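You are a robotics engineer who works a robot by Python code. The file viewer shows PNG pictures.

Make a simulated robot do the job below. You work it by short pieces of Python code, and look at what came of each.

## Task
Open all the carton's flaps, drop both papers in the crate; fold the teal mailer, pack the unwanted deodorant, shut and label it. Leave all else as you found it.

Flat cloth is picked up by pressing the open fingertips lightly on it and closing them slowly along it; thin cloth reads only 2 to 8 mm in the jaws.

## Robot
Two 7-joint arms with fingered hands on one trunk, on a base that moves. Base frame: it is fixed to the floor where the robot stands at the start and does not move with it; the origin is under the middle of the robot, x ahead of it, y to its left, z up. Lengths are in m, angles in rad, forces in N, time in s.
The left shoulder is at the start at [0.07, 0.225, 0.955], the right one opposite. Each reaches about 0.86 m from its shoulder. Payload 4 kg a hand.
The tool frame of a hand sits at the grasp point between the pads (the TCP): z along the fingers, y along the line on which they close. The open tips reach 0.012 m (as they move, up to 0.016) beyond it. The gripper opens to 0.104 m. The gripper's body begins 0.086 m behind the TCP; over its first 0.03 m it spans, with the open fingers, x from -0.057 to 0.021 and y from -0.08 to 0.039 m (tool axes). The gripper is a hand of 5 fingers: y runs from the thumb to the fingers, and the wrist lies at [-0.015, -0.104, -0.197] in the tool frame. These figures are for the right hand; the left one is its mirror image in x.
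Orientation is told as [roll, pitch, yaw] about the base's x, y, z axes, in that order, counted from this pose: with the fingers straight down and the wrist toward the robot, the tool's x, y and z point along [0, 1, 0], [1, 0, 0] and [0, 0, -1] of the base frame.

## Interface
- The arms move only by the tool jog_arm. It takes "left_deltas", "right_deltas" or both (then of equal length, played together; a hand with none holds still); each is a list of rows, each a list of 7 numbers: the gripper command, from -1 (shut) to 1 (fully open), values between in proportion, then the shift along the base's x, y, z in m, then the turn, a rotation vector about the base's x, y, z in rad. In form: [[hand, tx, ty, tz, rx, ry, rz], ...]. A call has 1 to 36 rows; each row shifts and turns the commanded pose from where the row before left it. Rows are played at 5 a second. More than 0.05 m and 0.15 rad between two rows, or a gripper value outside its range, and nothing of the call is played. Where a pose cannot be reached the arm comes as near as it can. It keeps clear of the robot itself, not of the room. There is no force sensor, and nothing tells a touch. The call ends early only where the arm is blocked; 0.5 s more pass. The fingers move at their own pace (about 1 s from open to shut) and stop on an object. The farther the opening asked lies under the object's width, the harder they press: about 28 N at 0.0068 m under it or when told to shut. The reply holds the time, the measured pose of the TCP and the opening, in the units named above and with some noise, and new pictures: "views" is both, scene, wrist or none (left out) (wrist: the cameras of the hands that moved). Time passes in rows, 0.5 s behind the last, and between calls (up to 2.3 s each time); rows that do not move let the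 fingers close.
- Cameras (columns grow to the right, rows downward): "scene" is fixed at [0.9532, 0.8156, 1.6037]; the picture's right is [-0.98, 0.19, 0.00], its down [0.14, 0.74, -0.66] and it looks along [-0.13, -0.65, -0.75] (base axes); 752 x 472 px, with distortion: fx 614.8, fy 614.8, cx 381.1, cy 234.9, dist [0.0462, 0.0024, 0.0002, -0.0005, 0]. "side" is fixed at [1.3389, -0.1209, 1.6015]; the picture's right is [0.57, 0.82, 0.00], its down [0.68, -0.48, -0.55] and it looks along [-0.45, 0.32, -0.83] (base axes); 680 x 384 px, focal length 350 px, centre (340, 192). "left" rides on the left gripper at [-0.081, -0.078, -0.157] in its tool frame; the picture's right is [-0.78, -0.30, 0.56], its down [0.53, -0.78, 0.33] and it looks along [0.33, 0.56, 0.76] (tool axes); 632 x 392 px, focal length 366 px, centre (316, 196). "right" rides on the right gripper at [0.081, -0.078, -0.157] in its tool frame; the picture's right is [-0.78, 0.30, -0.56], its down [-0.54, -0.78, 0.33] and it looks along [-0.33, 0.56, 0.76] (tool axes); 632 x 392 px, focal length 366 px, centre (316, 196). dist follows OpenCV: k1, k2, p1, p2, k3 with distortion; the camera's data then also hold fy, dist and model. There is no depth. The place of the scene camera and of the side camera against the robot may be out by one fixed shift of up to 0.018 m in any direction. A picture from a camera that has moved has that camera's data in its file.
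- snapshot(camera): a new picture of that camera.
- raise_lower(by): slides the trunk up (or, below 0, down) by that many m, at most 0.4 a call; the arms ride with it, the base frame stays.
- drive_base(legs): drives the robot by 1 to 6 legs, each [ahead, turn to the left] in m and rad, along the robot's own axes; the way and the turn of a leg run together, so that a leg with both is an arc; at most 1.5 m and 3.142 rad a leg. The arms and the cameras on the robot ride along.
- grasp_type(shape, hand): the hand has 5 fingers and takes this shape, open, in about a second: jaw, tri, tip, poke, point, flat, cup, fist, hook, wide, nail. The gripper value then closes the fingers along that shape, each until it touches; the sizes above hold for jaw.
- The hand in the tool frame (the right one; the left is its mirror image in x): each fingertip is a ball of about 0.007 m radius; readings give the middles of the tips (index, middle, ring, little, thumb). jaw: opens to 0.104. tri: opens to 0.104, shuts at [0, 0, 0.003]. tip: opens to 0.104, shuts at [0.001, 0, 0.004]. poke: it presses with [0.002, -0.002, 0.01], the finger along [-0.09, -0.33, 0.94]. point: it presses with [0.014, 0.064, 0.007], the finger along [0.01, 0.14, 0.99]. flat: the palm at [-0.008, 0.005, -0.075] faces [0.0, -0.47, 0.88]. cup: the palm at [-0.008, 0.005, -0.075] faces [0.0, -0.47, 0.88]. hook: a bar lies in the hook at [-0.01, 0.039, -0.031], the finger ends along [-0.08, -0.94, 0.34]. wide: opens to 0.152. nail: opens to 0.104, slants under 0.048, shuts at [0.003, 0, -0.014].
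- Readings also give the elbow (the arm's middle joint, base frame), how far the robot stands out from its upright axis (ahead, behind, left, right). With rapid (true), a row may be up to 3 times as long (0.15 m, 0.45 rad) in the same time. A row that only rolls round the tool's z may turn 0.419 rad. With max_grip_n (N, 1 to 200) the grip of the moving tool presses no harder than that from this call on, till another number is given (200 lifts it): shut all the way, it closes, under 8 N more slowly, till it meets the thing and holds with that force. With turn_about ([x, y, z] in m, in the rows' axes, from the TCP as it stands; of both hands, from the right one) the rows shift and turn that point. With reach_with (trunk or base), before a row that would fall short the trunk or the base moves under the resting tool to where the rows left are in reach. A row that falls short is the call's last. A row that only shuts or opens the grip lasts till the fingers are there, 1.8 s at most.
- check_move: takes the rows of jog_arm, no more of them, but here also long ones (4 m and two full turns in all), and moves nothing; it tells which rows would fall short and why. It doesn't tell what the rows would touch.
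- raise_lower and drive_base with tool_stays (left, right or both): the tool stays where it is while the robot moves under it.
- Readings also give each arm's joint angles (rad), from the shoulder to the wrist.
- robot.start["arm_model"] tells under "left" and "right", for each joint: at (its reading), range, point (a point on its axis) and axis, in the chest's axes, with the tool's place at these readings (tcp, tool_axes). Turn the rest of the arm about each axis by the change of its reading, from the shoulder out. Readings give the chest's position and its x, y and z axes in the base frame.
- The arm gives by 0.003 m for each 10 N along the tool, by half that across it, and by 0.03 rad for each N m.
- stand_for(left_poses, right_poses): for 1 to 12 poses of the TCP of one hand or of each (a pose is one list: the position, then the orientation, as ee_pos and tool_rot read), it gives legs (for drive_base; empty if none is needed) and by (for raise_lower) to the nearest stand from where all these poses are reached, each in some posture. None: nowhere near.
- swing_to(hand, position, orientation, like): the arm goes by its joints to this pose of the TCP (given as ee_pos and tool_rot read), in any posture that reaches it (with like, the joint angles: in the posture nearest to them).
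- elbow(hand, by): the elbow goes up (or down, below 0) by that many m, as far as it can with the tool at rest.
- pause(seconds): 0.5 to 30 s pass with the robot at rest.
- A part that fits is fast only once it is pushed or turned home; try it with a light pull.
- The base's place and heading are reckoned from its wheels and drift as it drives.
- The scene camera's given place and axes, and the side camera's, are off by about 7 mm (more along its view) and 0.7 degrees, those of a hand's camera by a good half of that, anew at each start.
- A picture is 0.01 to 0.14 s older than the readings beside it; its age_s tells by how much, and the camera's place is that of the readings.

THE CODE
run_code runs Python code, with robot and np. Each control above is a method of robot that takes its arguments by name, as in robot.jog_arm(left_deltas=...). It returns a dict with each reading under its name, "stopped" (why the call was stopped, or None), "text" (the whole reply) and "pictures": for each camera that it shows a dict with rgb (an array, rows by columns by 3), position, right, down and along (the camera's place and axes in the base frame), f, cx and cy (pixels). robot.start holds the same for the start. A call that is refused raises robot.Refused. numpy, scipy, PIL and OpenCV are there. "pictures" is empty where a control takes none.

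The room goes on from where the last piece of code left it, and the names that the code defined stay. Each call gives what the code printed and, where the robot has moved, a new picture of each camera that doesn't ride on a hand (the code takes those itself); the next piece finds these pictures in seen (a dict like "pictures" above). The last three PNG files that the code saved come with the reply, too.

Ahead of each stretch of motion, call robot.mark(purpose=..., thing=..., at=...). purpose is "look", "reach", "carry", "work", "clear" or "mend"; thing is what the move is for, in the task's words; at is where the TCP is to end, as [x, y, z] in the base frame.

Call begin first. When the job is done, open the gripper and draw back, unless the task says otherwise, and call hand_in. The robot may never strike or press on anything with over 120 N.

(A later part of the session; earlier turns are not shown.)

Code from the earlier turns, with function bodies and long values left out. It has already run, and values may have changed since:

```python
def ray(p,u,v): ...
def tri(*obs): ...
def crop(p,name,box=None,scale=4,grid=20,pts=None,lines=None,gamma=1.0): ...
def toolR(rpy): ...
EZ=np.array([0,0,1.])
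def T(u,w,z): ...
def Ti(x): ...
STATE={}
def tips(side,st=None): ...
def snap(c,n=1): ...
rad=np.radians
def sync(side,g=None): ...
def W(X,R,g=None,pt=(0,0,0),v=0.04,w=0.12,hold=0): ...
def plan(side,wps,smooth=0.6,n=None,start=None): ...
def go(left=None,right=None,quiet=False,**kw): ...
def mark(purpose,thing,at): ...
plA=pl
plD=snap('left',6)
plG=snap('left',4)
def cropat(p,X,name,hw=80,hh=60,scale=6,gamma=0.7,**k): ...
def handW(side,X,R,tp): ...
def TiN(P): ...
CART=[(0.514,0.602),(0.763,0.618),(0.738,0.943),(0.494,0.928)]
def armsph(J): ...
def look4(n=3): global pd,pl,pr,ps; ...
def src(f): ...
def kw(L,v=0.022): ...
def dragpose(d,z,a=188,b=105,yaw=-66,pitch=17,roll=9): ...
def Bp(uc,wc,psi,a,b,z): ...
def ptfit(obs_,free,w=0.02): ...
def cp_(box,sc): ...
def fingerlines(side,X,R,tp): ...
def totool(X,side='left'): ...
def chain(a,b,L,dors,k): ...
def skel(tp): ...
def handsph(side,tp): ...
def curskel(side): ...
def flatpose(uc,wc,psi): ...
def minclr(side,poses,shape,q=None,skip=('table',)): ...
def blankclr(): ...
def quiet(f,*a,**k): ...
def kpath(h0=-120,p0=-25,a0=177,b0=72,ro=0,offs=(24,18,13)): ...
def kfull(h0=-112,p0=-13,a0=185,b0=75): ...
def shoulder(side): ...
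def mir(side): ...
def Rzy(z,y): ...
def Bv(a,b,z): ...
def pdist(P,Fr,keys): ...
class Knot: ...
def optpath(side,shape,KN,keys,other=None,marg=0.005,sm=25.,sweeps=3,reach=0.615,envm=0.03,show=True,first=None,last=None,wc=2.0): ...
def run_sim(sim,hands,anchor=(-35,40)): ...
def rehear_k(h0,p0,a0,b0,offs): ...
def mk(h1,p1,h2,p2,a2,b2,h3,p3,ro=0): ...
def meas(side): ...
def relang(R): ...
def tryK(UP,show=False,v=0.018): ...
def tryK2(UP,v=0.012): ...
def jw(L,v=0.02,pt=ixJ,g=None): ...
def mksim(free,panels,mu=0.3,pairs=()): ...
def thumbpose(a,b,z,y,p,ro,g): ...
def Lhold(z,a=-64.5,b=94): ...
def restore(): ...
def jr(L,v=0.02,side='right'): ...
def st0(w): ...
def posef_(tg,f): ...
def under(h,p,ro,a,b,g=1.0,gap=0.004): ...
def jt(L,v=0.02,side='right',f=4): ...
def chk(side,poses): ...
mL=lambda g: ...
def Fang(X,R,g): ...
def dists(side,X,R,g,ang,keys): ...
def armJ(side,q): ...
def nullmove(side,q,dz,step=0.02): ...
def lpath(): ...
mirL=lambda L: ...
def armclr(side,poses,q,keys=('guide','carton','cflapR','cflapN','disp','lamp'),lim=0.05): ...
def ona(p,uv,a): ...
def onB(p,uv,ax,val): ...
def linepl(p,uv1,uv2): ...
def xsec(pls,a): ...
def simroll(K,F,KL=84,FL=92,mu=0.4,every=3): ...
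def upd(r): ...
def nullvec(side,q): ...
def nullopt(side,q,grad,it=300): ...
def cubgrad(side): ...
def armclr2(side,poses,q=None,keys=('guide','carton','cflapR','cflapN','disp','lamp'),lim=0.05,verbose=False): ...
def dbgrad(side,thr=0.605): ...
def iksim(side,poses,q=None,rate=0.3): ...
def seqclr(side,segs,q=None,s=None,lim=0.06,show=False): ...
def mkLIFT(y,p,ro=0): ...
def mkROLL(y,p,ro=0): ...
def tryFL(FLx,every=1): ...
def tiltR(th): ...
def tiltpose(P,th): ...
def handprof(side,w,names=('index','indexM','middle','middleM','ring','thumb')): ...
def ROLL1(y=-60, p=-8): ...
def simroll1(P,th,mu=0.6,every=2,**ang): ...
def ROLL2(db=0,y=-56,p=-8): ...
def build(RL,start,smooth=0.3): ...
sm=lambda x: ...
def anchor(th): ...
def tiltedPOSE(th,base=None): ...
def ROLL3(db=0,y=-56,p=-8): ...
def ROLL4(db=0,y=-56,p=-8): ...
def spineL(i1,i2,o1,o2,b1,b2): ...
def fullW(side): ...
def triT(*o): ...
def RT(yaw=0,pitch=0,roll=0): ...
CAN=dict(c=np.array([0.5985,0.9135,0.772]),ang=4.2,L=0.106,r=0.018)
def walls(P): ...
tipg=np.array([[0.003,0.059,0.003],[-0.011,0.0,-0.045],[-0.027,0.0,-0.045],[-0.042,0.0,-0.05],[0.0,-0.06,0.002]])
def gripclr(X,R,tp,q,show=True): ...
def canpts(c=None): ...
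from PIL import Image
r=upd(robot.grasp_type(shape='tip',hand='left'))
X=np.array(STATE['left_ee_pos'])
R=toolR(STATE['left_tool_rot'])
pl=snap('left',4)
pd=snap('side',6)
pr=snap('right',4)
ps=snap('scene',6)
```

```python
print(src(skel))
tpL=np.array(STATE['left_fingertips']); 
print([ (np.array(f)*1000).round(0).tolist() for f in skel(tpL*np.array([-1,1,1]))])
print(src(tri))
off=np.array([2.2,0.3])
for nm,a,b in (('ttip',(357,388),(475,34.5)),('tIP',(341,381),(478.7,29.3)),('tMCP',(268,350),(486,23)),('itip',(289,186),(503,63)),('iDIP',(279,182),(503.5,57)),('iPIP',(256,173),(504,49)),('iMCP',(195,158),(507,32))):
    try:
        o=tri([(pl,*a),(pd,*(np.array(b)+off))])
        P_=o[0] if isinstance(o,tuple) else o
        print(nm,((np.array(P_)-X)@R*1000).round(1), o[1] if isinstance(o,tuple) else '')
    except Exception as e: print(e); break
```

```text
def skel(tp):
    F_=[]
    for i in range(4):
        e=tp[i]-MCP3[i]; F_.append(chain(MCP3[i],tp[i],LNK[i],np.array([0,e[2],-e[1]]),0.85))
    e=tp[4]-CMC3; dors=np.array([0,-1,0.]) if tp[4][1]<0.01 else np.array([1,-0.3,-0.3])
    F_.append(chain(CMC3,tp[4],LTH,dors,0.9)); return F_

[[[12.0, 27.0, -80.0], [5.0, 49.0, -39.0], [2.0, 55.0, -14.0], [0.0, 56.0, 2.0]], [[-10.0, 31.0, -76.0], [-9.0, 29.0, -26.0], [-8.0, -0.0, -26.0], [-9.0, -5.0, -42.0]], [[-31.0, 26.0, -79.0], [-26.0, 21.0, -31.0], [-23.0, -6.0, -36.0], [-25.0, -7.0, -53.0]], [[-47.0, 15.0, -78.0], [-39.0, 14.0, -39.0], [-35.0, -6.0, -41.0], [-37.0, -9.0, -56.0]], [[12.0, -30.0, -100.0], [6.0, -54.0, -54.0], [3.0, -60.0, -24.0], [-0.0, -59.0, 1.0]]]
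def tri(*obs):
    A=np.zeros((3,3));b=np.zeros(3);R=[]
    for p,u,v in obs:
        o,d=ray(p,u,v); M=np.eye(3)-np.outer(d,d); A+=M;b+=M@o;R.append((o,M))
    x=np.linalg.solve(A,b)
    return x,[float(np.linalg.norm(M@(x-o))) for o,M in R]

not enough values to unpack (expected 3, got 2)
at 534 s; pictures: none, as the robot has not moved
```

```python
for nm,a,b in (('ttip',(357,388),(475,34.5)),('tIP',(341,381),(478.7,29.3)),('tMCP',(268,350),(486,23)),('itip',(289,186),(503,63)),('iDIP',(279,182),(503.5,57)),('iPIP',(256,173),(504,49)),('iMCP',(195,158),(507,32))):
    o=tri((pl,*a),(pd,*(np.array(b)+off)))
    print(nm,((np.array(o[0])-X)@R*1000).round(1), np.round(o[1],4))
SK=skel(tpL*np.array([-1,1,1]))
Ls=[X+(np.array(f)*np.array([-1,1,1]))@R.T for f in SK]
crop(pl,'b.png',(150,110,420,392),4,20,gamma=0.7,pts=np.concatenate(Ls),lines=Ls)
cropat(pd,X+np.array([0,0,0.03]),'c.png',50,35,10,pts=np.concatenate(Ls),lines=Ls)
```

```text
ttip [ -0.1 -59.6   1.2] [0. 0.]
tIP [ -2.1 -56.3 -18.2] [0.0024 0.0024]
tMCP [  1.9 -43.2 -48.1] [0.0009 0.0009]
itip [ 0.8 57.   3. ] [0.0002 0.0002]
iDIP [ -1.7  50.6 -13.1] [0.0008 0.0008]
iPIP [ -4.9  43.2 -36.1] [0.0004 0.0004]
iMCP [ -6.4  28.5 -77.8] [0.0002 0.0002]
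at 534 s; pictures: b.png, c.png
```

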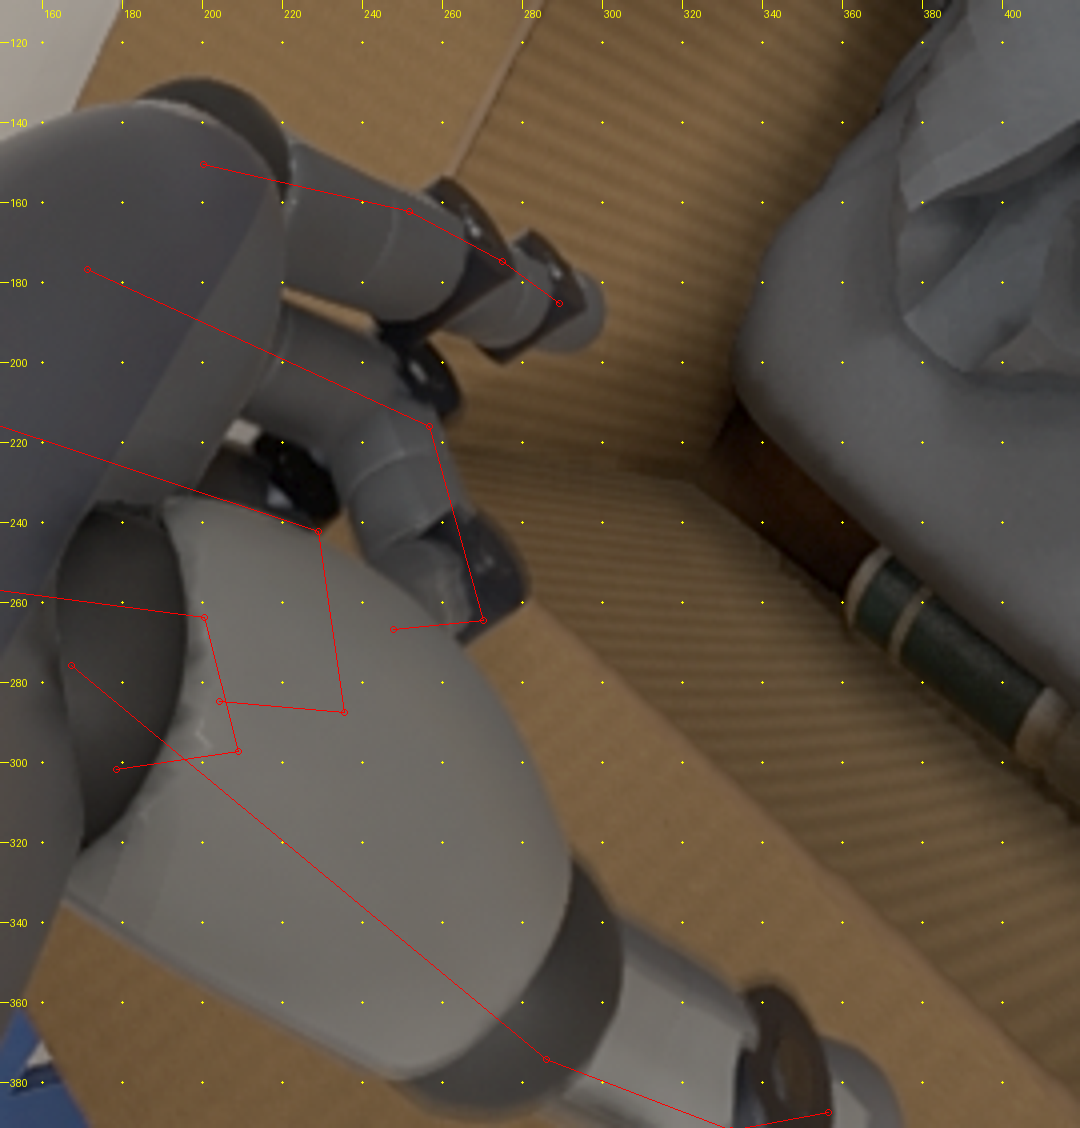

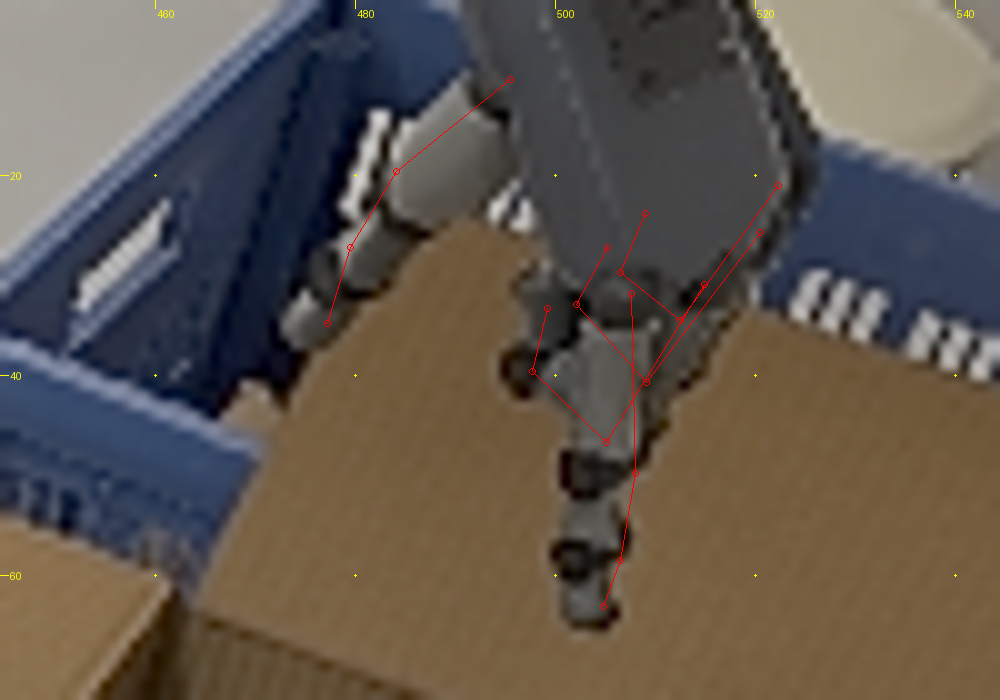

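```python
r=upd(robot.grasp_type(shape='wide',hand='left')); sync('left',1.0)
print(STATE['left_fingertips'],STATE['left_finger_gap'])
r=upd(robot.pause(seconds=0.5))
print(STATE['left_fingertips'],STATE['left_finger_gap'])
X=np.array(STATE['left_ee_pos']); R=toolR(STATE['left_tool_rot'])
tpW=np.array(STATE['left_fingertips'])
pl=snap('left',6); pd=snap('side',6)
SK=skel(tpW*np.array([-1,1,1])); print([ (np.array(f)*1000).round(0).tolist() for f in SK])
Ls=[X+(np.array(f)*np.array([-1,1,1]))@R.T for f in SK]
crop(pl,'a.png',None,2,0,gamma=0.6,lines=Ls)
cropat(pd,X+np.array([0,0,0.03]),'b.png',50,35,10,lines=Ls)
crop(pl,'c.png',(310,150,530,360),5,20,gamma=0.5,lines=canpts())
```

```text
[[-0.0059, 0.0822, -0.0128], [0.0114, 0.078, -0.0105], [0.0292, 0.0736, -0.0108], [0.0456, 0.0697, -0.0307], [-0.0023, -0.0833, -0.0143]] 0.1505
[[-0.0063, 0.0825, -0.0142], [0.0112, 0.0828, -0.0127], [0.0275, 0.0834, -0.0169], [0.0451, 0.0772, -0.0386], [0.0006, -0.0825, -0.0153]] 0.1512
[[[12.0, 27.0, -80.0], [9.0, 65.0, -52.0], [7.0, 79.0, -30.0], [6.0, 82.0, -14.0]], [[-10.0, 31.0, -76.0], [-11.0, 78.0, -56.0], [-11.0, 88.0, -29.0], [-11.0, 83.0, -13.0]], [[-31.0, 26.0, -79.0], [-29.0, 70.0, -58.0], [-28.0, 84.0, -34.0], [-28.0, 83.0, -17.0]], [[-47.0, 15.0, -78.0], [-46.0, 52.0, -64.0], [-45.0, 68.0, -51.0], [-45.0, 77.0, -39.0]], [[12.0, -30.0, -100.0], [7.0, -72.0, -68.0], [3.0, -84.0, -41.0], [-1.0, -82.0, -15.0]]]
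at 537 s; pictures: scene, side, a.png, b.png, c.png
```

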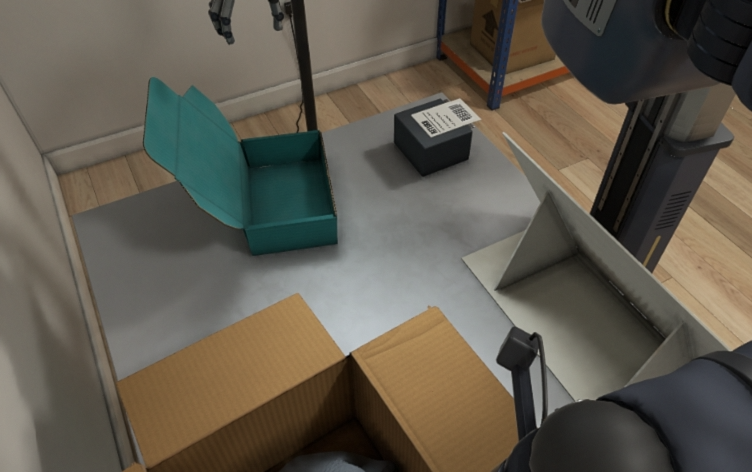

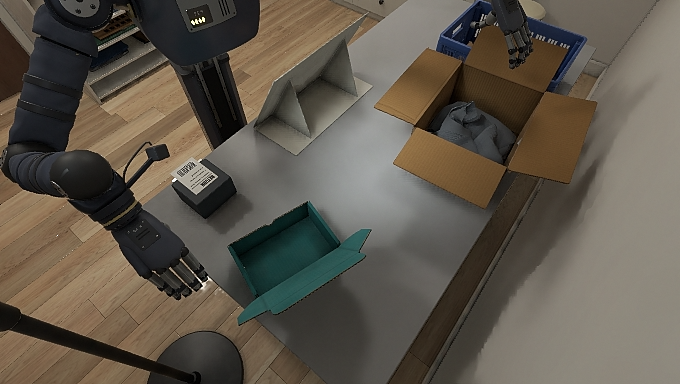

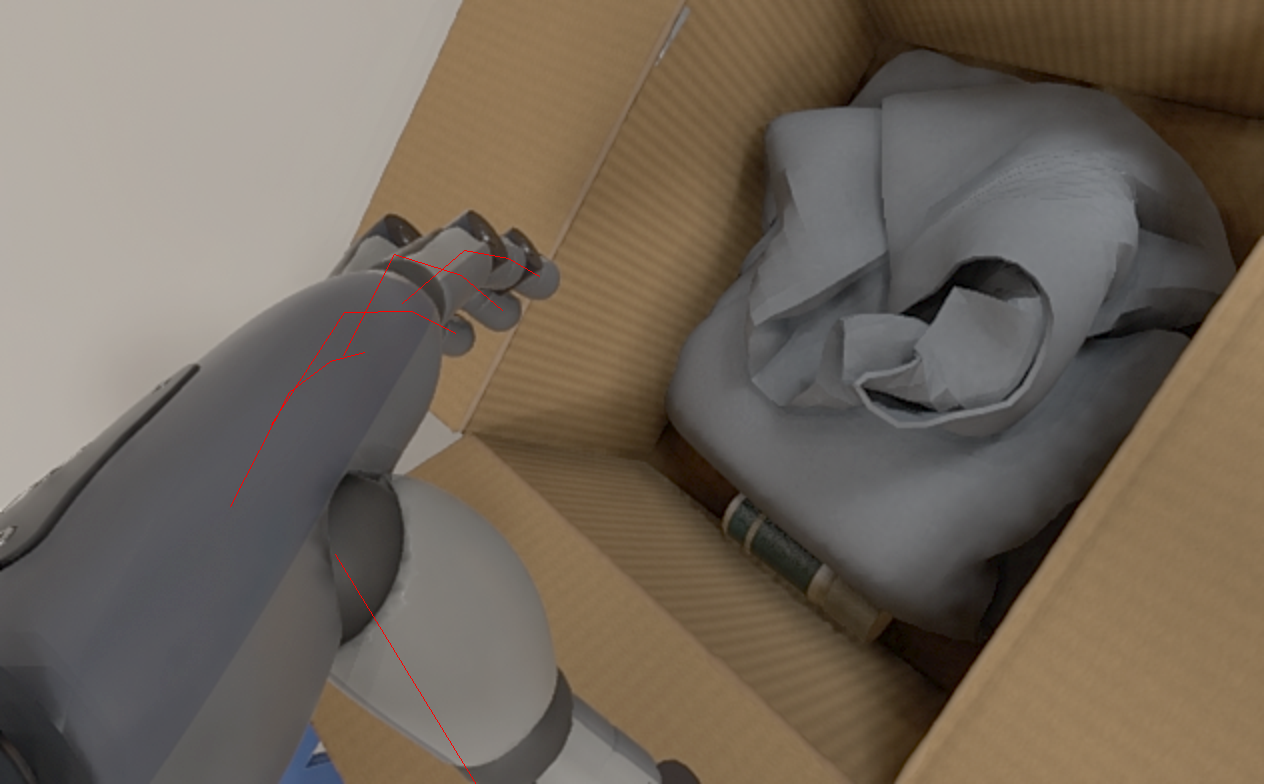

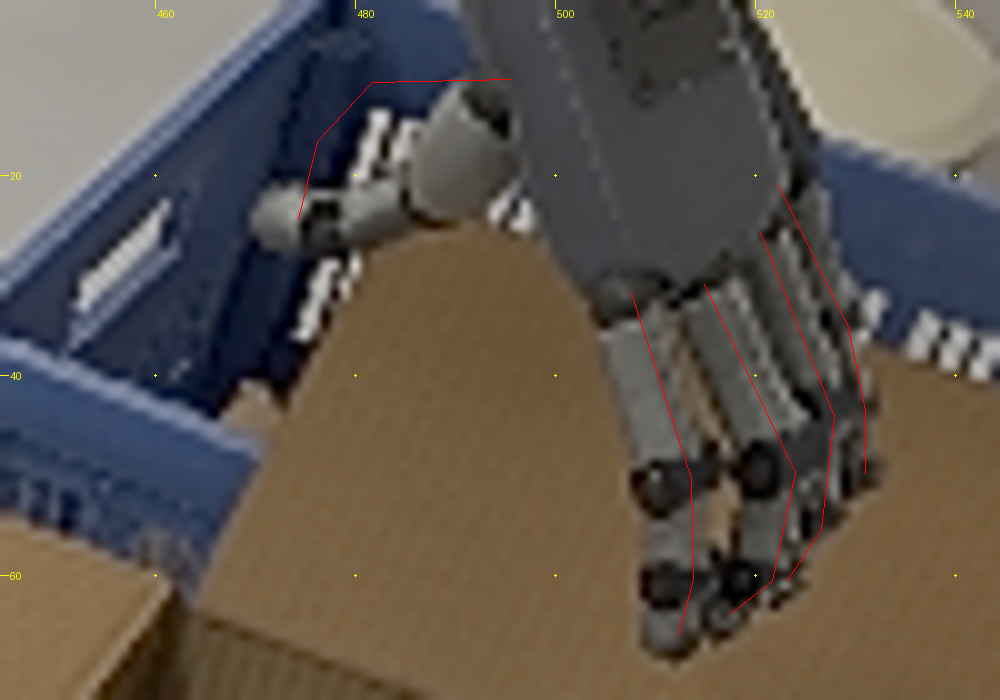

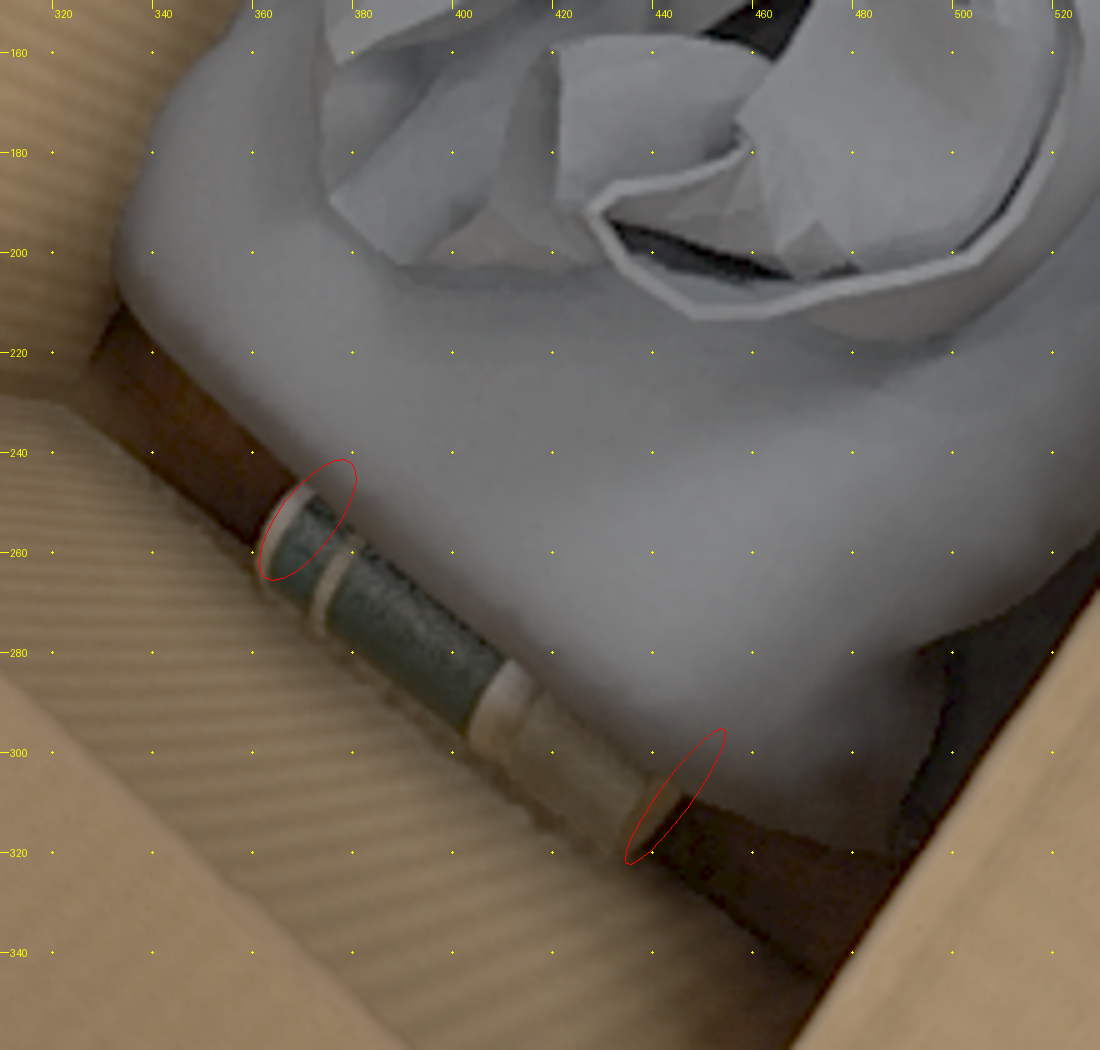

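```python
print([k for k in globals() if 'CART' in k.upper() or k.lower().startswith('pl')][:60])
print('cam',Ti(pl['position']))
axc=np.array([np.cos(rad(4.2)),np.sin(rad(4.2)),0]); rt_=np.array([axc[1],-axc[0],0])
W0=np.array([0.513,0.925,0.754])   # wall foot
def toS(P):
    Q=TiN(np.atleast_2d(P))-W0; return np.c_[Q@axc,Q@rt_,Q[:,2]]*1000
def frS(s,l,z): return T(*(W0+(s*axc+l*rt_+z*EZ)/1000))
print('can centre',toS(T(0.599,0.9145,0.772)))
for uv in [(334,210),(350,229),(371,247),(390,264),(412,281),(430,297),(445,307),(470,316),(487,322)]:
    o,d=ray(pl,*uv); a=toS(o)[0]; b=toS(o+d)[0]
    print(uv,[ (a+(b-a)*(z-a[2])/(b[2]-a[2]))[:2].round(0).tolist() for z in (0,20,40,60)])
st=robot.start['pictures']
Ls=[np.array([T(*CART[i%4],0.927) for i in range(5)])]
crop(st['side'],'a.png',(360,10,620,230),4,20,lines=Ls,gamma=0.8)
crop(pd,'b.png',(400,50,560,200),7,20,lines=Ls+canpts(),gamma=0.6)
```

```text
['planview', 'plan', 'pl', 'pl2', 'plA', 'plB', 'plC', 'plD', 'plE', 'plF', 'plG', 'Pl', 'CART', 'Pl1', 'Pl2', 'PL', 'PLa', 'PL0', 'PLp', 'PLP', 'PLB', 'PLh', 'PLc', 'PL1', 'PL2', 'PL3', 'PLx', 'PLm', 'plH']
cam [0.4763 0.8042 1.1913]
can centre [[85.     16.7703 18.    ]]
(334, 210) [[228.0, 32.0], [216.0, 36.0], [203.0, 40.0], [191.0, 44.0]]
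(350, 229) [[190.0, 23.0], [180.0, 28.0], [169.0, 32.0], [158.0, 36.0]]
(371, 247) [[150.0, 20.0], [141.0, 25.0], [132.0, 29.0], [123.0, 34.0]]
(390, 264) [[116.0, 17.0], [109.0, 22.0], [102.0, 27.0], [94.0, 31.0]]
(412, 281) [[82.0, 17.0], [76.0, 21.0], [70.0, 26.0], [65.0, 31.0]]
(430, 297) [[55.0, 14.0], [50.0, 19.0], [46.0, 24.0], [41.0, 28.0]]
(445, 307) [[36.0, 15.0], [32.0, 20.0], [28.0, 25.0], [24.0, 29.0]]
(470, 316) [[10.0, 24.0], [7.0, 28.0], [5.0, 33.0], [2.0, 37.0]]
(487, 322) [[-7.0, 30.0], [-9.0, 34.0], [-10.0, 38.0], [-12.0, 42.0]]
at 537 s; pictures: a.png, b.png
```

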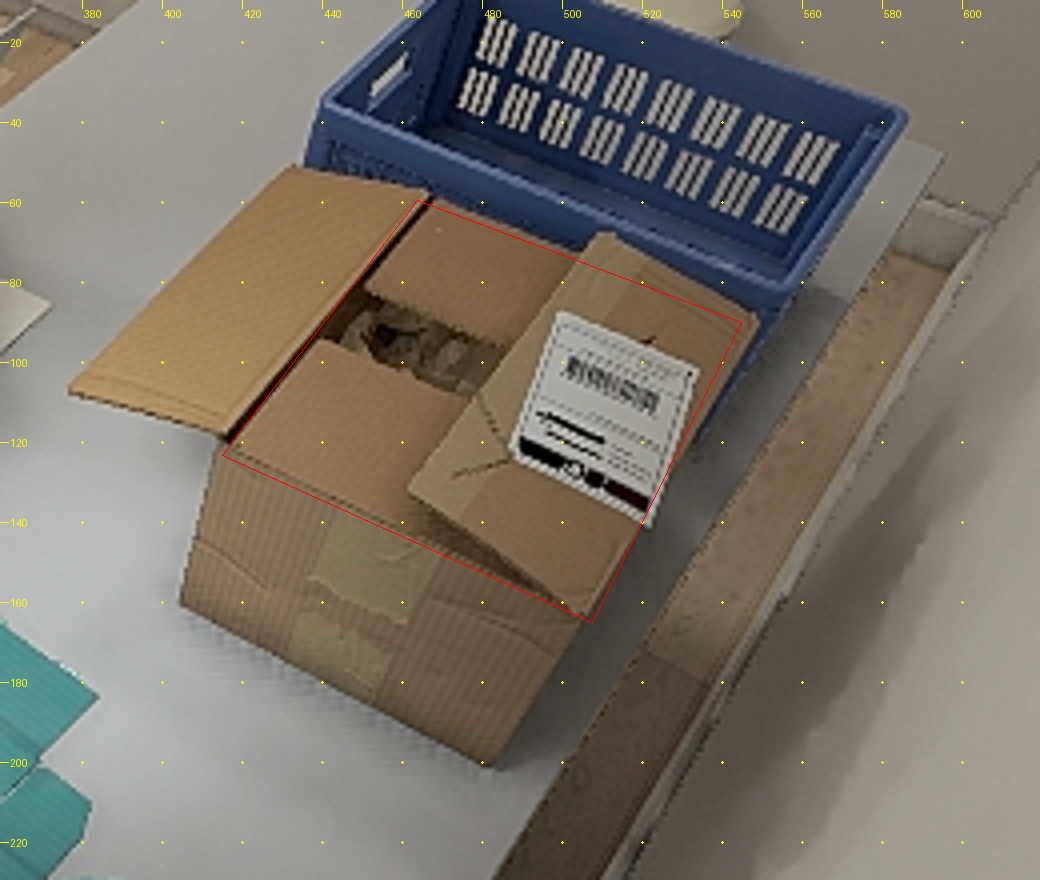

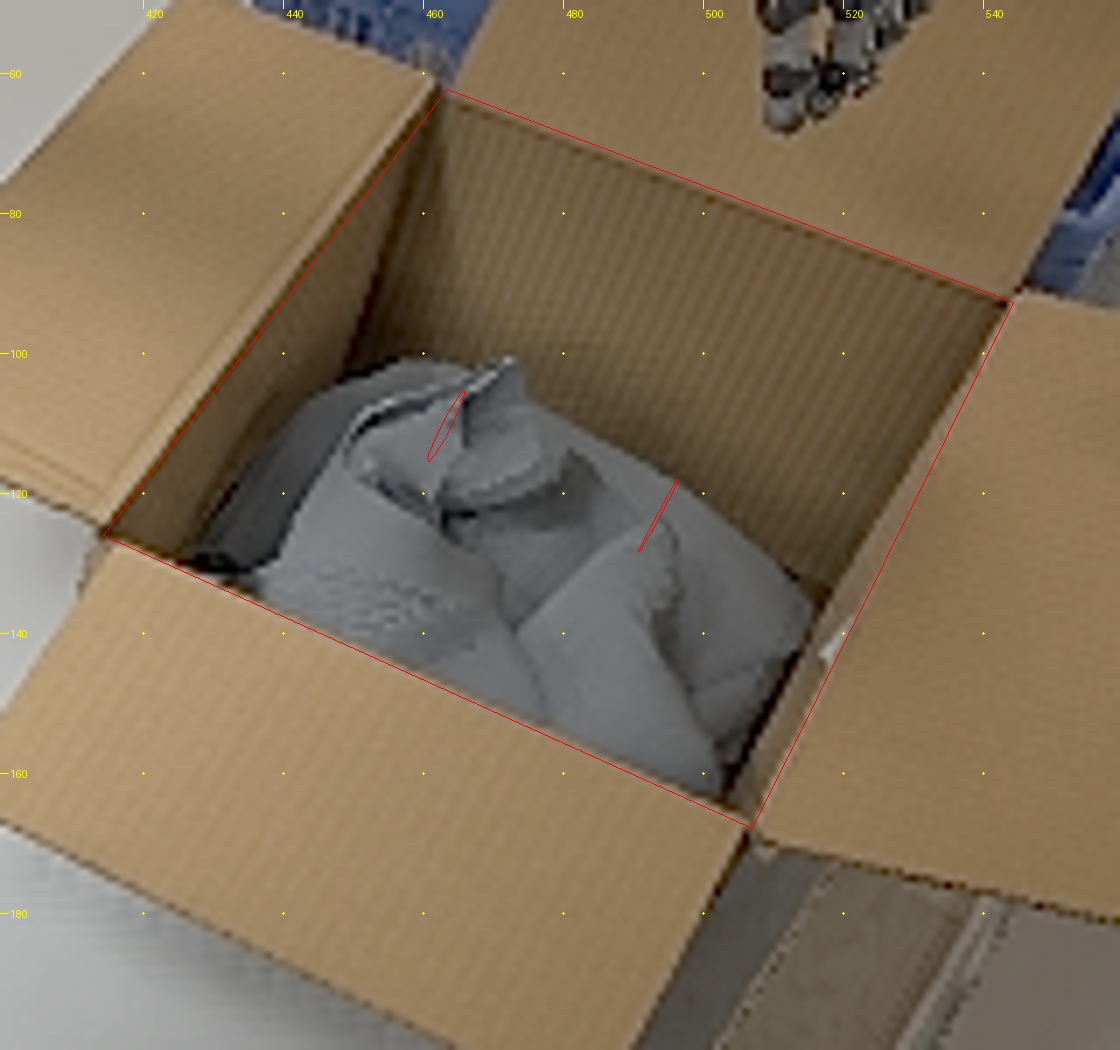

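```python
cands=[]
for k,v in list(globals().items()):
    if isinstance(v,dict) and 'rgb' in v and 'position' in v:
        pos=Ti(np.array(v['position']))
        if pos[1]>0.5 and pos[2]<1.45: cands.append(k); print(k,pos.round(3),v['rgb'].shape)
    elif isinstance(v,(list,dict)):
        it=v.items() if isinstance(v,dict) else enumerate(v[:200])
        try:
            for kk,vv in it:
                if isinstance(vv,dict) and 'rgb' in vv and 'position' in vv:
                    pos=Ti(np.array(vv['position']))
                    if pos[1]>0.5 and pos[2]<1.45: print(k,kk,pos.round(3))
        except Exception as e: pass
pl=snap('left',12)
g=pl['rgb'].astype(float); q=dict(pl); q['rgb']=np.clip(g*2.0,0,255).astype(np.uint8)
crop(q,'a.png',(320,10,632,360),3.5,20,gamma=0.75)
```

```text
G gL2 [-0.271  0.801  1.412]
G gR2 [-0.003  0.653  1.414]
G pl [0.476 0.804 1.191]
G pl2 [0.638 0.692 1.053]
G plA [0.576 0.843 1.114]
G plB [0.493 0.75  1.179]
G plC [0.493 0.75  1.178]
G plD [0.498 0.748 1.164]
G plE [0.538 0.702 0.999]
G plF [0.537 0.702 0.983]
G plG [0.452 0.88  1.203]
G plH [0.476 0.805 1.192]
gL2 [-0.271  0.801  1.412] (392, 632, 3)
gR2 [-0.003  0.653  1.414] (392, 632, 3)
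pl [0.476 0.804 1.191] (392, 632, 3)
pl2 [0.638 0.692 1.053] (392, 632, 3)
plA [0.576 0.843 1.114] (392, 632, 3)
plB [0.493 0.75  1.179] (392, 632, 3)
plC [0.493 0.75  1.178] (392, 632, 3)
plD [0.498 0.748 1.164] (392, 632, 3)
plE [0.538 0.702 0.999] (392, 632, 3)
plF [0.537 0.702 0.983] (392, 632, 3)
plG [0.452 0.88  1.203] (392, 632, 3)
plH [0.476 0.805 1.192] (392, 632, 3)
at 537 s; pictures: a.png
```

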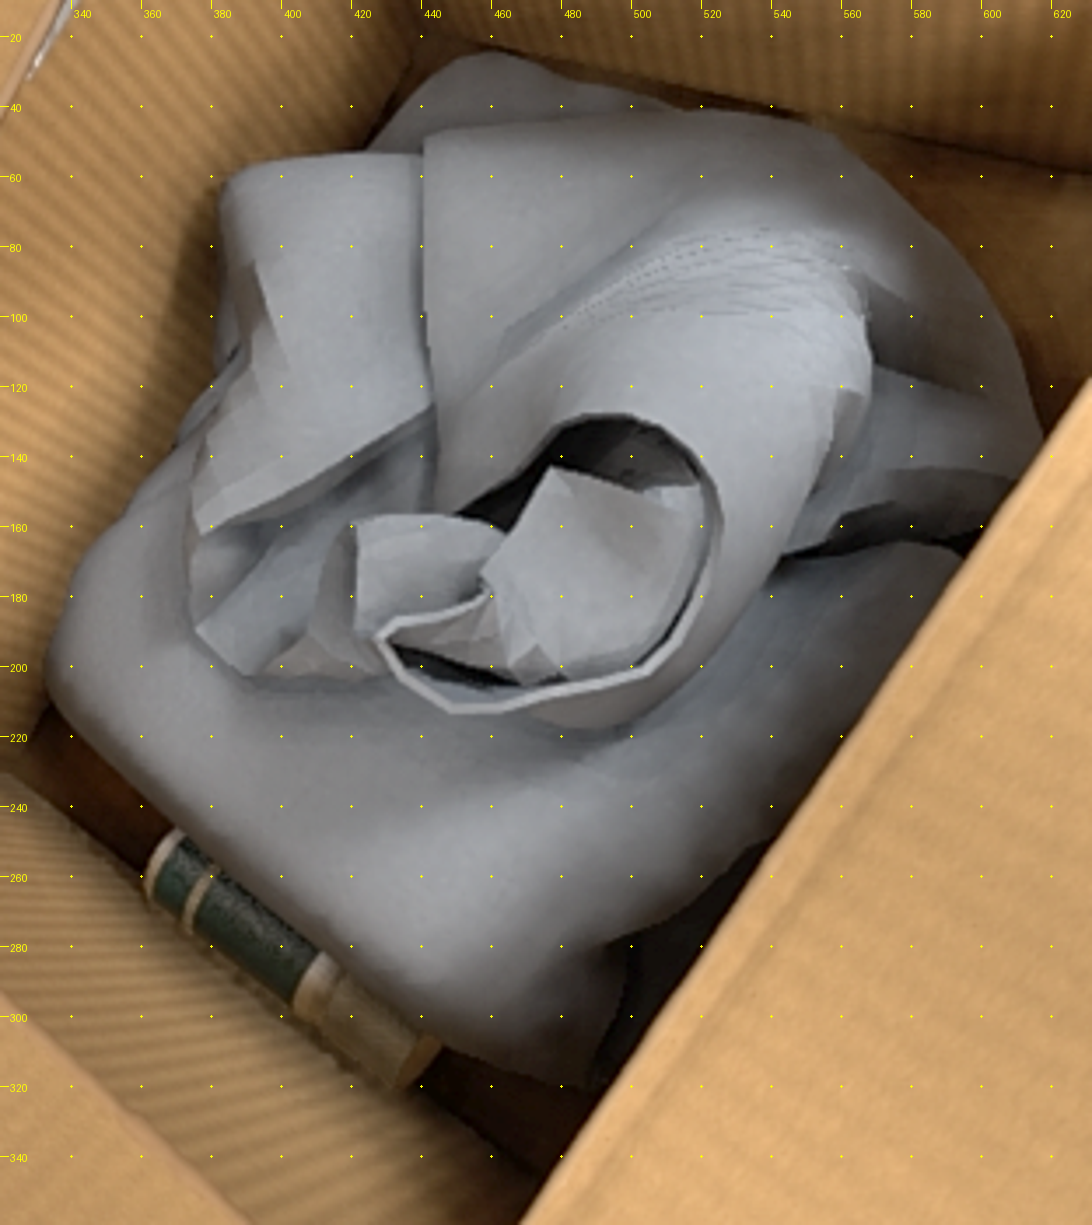

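```python
def br(p,k=2.0):
    q=dict(p); q['rgb']=np.clip(p['rgb'].astype(float)*k,0,255).astype(np.uint8); return q
crop(br(plG),'a.png',None,2,20,gamma=0.75,lines=canpts())
crop(br(plD,1.6),'b.png',None,2,20,gamma=0.75,lines=canpts())
crop(br(plA,1.6),'c.png',None,2,20,gamma=0.75,lines=canpts())
```

```text
at 537 s; pictures: a.png, b.png, c.png
```

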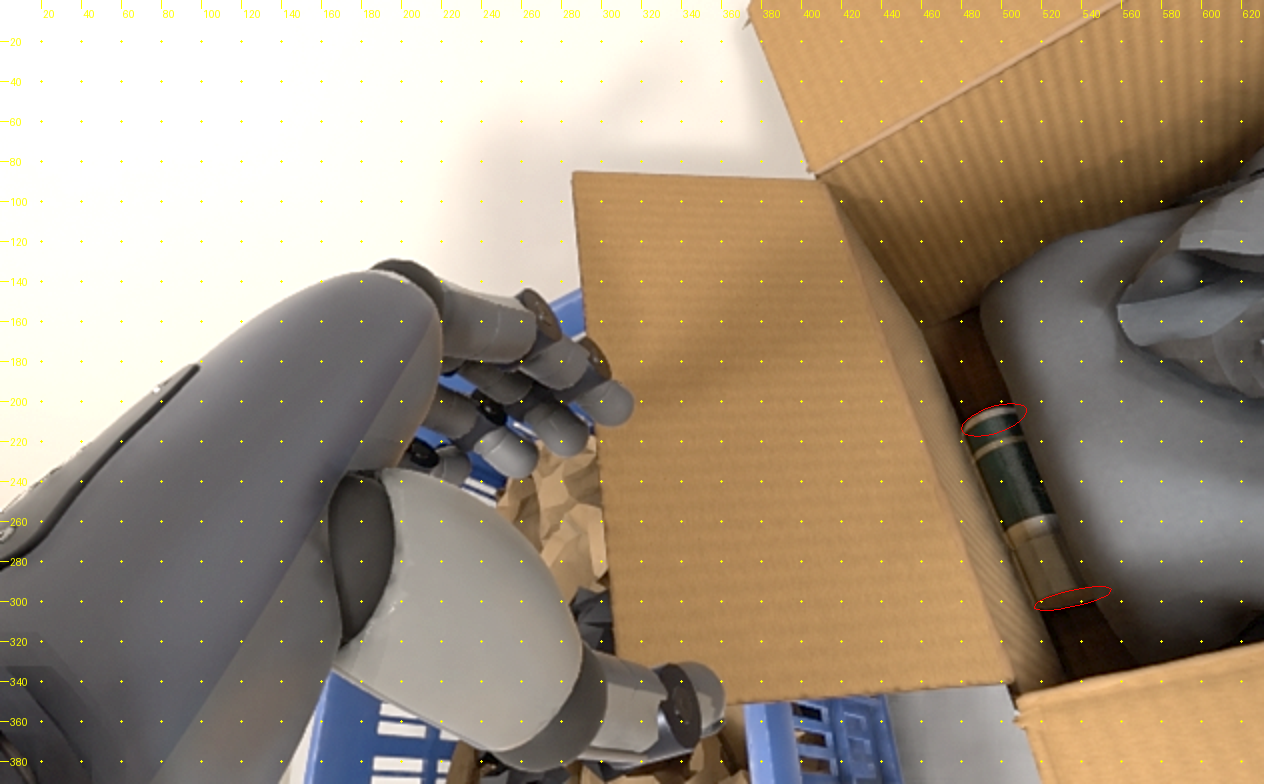

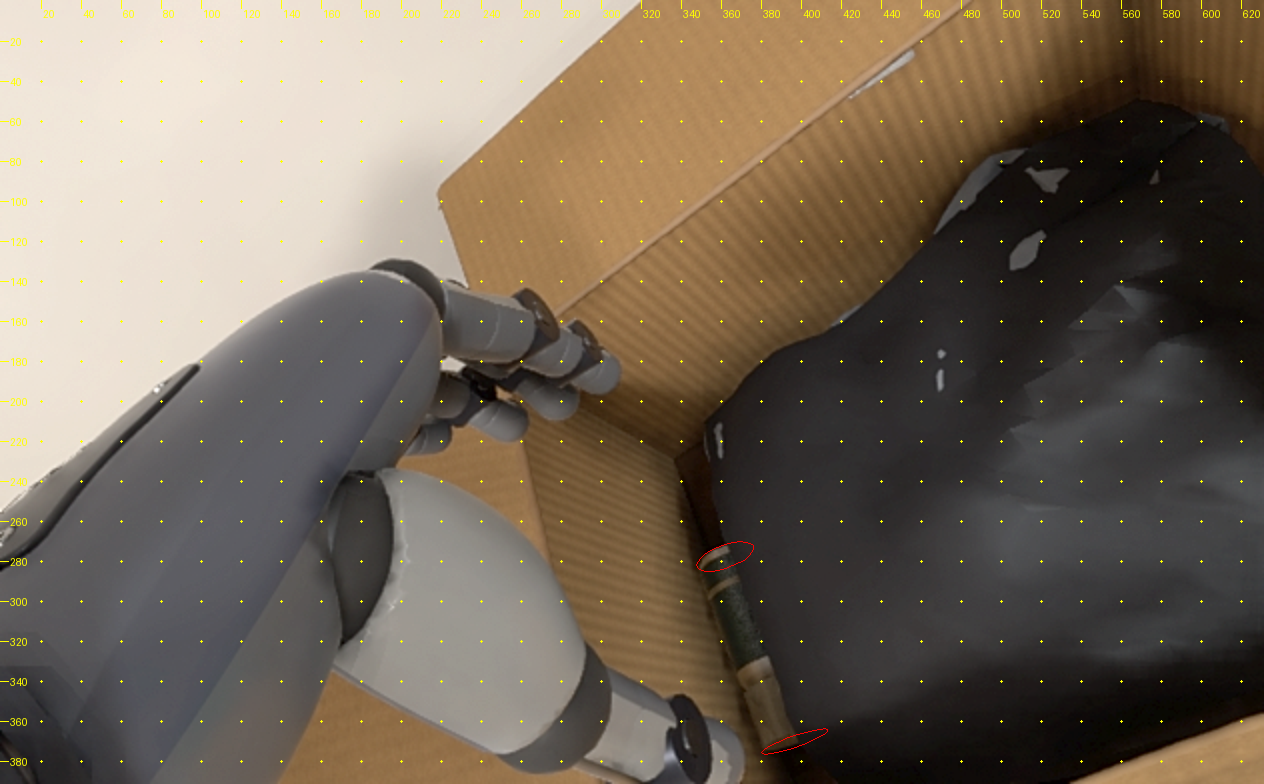

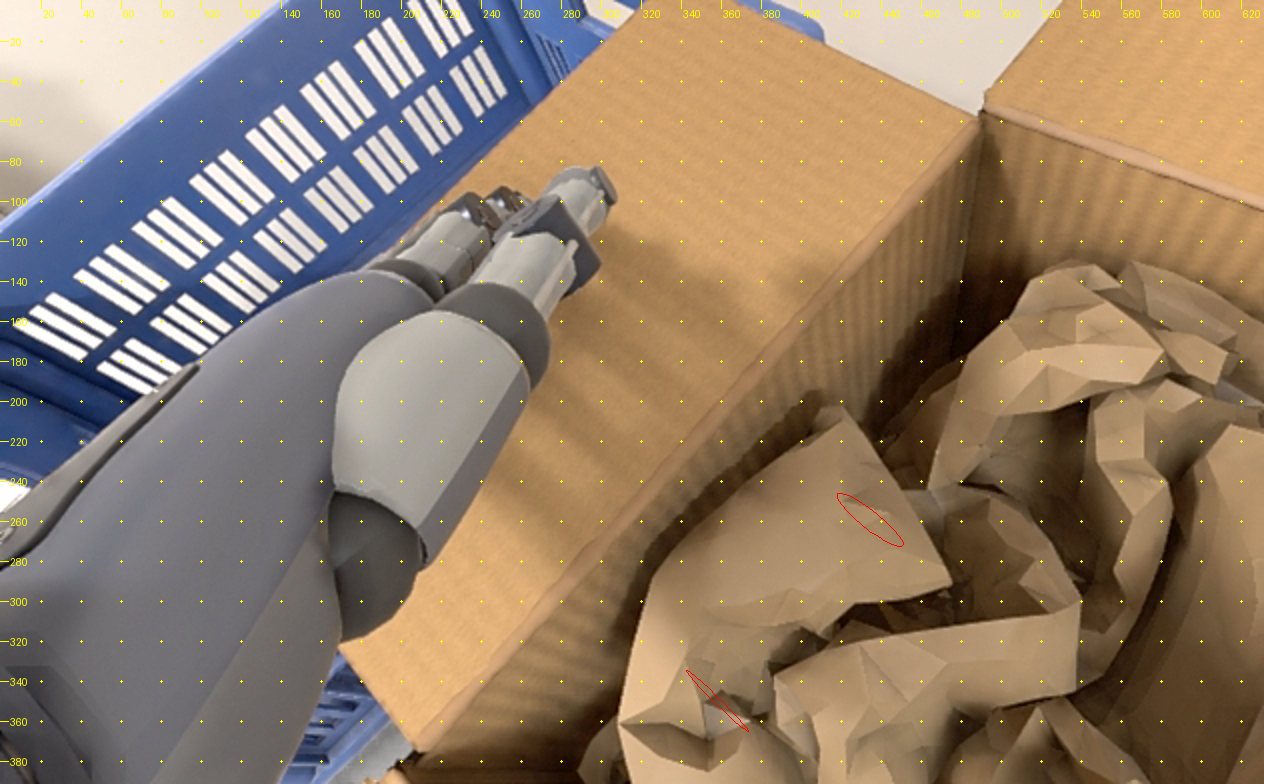

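```python
Xh=frS(100,45,215); Rh=RT(4.2,12,29)
P=plan('left',[W(Xh,Rh,0.40,v=0.025,w=0.12)])
print(len(P)); 
q=np.array(STATE['left_joint angles'])
for i in (len(P)//2,len(P)-1): gripclr(P[i][0],P[i][1],tpW,q)
mark('reach','deodorant',Xh)
r=go(left=P)
print(STATE['left_fingertips'])
X=np.array(STATE['left_ee_pos']); R=toolR(STATE['left_tool_rot'])
tpW4=np.array(STATE['left_fingertips'])
pl=snap('left',6); pd=snap('side',6); ps=snap('scene',4)
crop(br(pl,1.6),'a.png',None,2,20,gamma=0.75,lines=canpts(),pts=tips('left'))
cropat(pd,X+np.array([0,0,0.03]),'b.png',70,55,8,pts=tips('left'))
```

```text
8
 | cam [0.532 0.746 1.129] wrist [0.533 0.83  1.195] elbow [0.232 0.896 1.232] [ 1.47  1.26 -1.59  1.32  1.14 -1.09  0.18] 0.0
wF/ring 40 | cam [0.565 0.727 1.09 ] wrist [0.557 0.8   1.166] elbow [0.26  0.874 1.221] [ 1.43  1.15 -1.61  1.23  0.96 -1.15  0.35] 0.0001
left at T [0.6158 0.8873 0.9689] err mm [-0.2 -0.2 -0.1] rot err [ 0.    -0.001  0.001] gap 0.1057 elbow [0.262 0.872 1.23 ] q [1.496, 1.15, -1.705, 1.234, 0.993, -1.133, 0.365]
t 539.5 chest z 1.2437
[[-0.007, 0.0598, 0.0016], [0.0112, 0.0601, 0.003], [0.0285, 0.0611, -0.0009], [0.0426, 0.0581, -0.0197], [-0.0004, -0.0599, 0.0012]]
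at 539 s; pictures: scene, side, a.png, b.png
```

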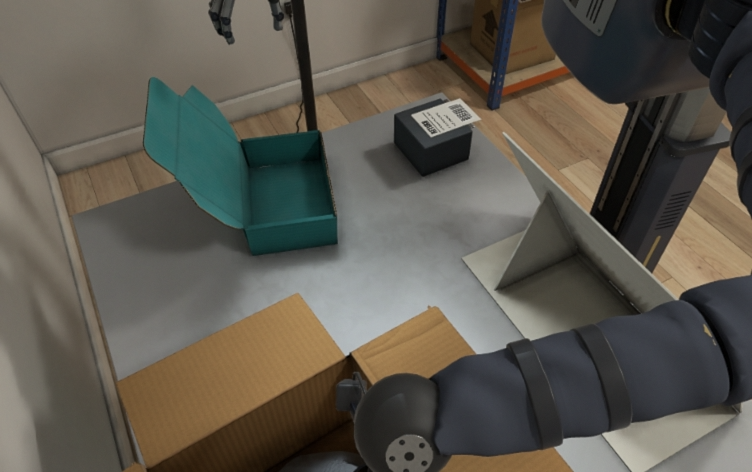

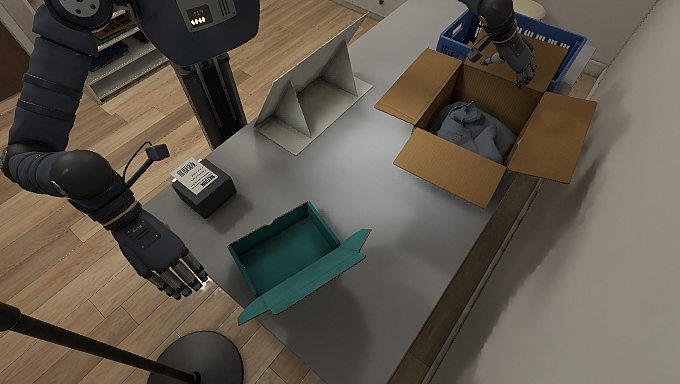

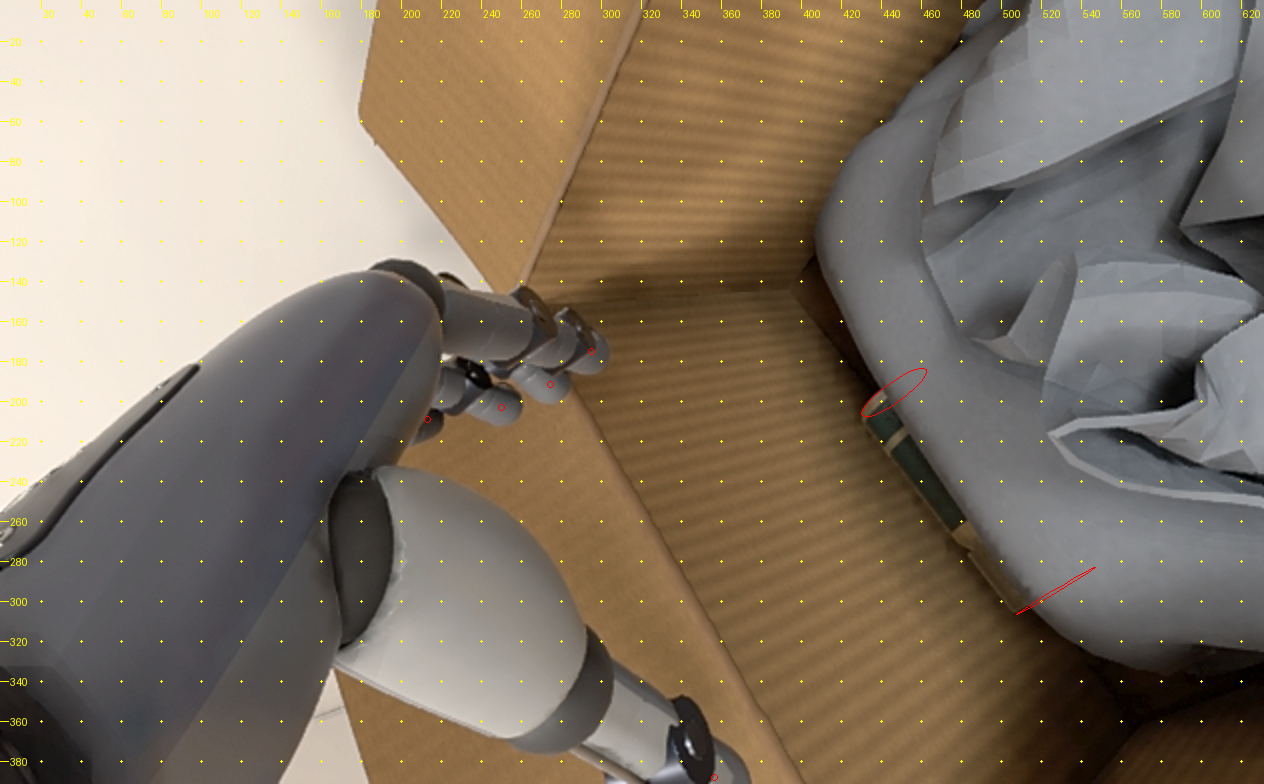

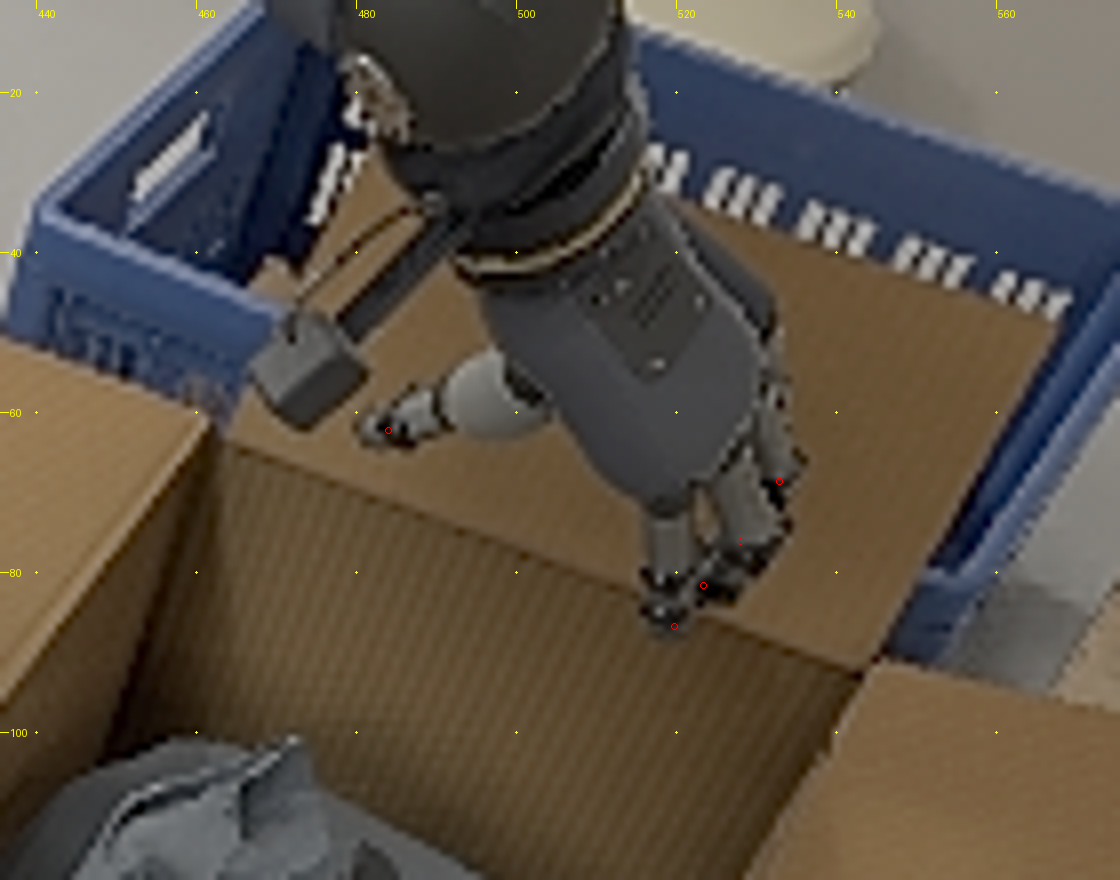

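```python
plI=pl
def sil(p,uvs):
    for uv in uvs:
        o,d=ray(p,*uv); a=toS(o)[0]; b=toS(o+d)[0]
        print(uv,[ (a+(b-a)*(z-a[2])/(b[2]-a[2]))[:2].round(0).tolist() for z in (0,20,40,60,80)])
print('I',toS(plI['position']).round(0)); sil(plI,[(408,130),(422,167),(436,191),(460,226),(484,262),(508,295)])
print('G',toS(plG['position']).round(0)); sil(plG,[(491,160),(499,185),(507,205),(527,255),(544,295)])
crop(br(plI,2.2),'a.png',(400,150,560,340),6,20,gamma=0.7,lines=canpts())
crop(br(plG,2.2),'b.png',(450,150,590,340),6,20,gamma=0.7,lines=canpts())
# side camera silhouette
print('side',toS(pd['position']).round(0)); sil(pd,[(480,110),(495,118),(505,126),(513,134)])
```

```text
I [[ 44. 195. 326.]]
(408, 130) [[224.0, 22.0], [213.0, 32.0], [202.0, 43.0], [191.0, 54.0], [180.0, 64.0]]
(422, 167) [[183.0, 7.0], [175.0, 18.0], [166.0, 30.0], [158.0, 41.0], [149.0, 53.0]]
(436, 191) [[154.0, 2.0], [147.0, 14.0], [141.0, 25.0], [134.0, 37.0], [127.0, 49.0]]
(460, 226) [[112.0, -2.0], [108.0, 10.0], [104.0, 22.0], [99.0, 34.0], [95.0, 46.0]]
(484, 262) [[73.0, -6.0], [71.0, 6.0], [69.0, 19.0], [67.0, 31.0], [66.0, 43.0]]
(508, 295) [[38.0, -8.0], [39.0, 5.0], [39.0, 17.0], [39.0, 30.0], [40.0, 42.0]]
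G [[-64.  41. 449.]]
(491, 160) [[214.0, 35.0], [202.0, 35.0], [189.0, 35.0], [177.0, 36.0], [165.0, 36.0]]
(499, 185) [[176.0, 31.0], [165.0, 31.0], [155.0, 32.0], [144.0, 32.0], [133.0, 33.0]]
(507, 205) [[147.0, 30.0], [137.0, 30.0], [128.0, 31.0], [119.0, 31.0], [109.0, 32.0]]
(527, 255) [[82.0, 27.0], [76.0, 27.0], [69.0, 28.0], [63.0, 29.0], [56.0, 29.0]]
(544, 295) [[37.0, 26.0], [33.0, 26.0], [28.0, 27.0], [24.0, 28.0], [19.0, 28.0]]
side [[184. 981. 849.]]
(480, 110) [[75.0, -38.0], [78.0, -14.0], [80.0, 10.0], [83.0, 34.0], [85.0, 59.0]]
(495, 118) [[132.0, -29.0], [133.0, -6.0], [134.0, 18.0], [135.0, 42.0], [137.0, 66.0]]
(505, 126) [[172.0, -12.0], [173.0, 11.0], [173.0, 35.0], [173.0, 58.0], [174.0, 82.0]]
(513, 134) [[207.0, 8.0], [206.0, 31.0], [205.0, 54.0], [205.0, 77.0], [204.0, 100.0]]
at 539 s; pictures: a.png, b.png
```

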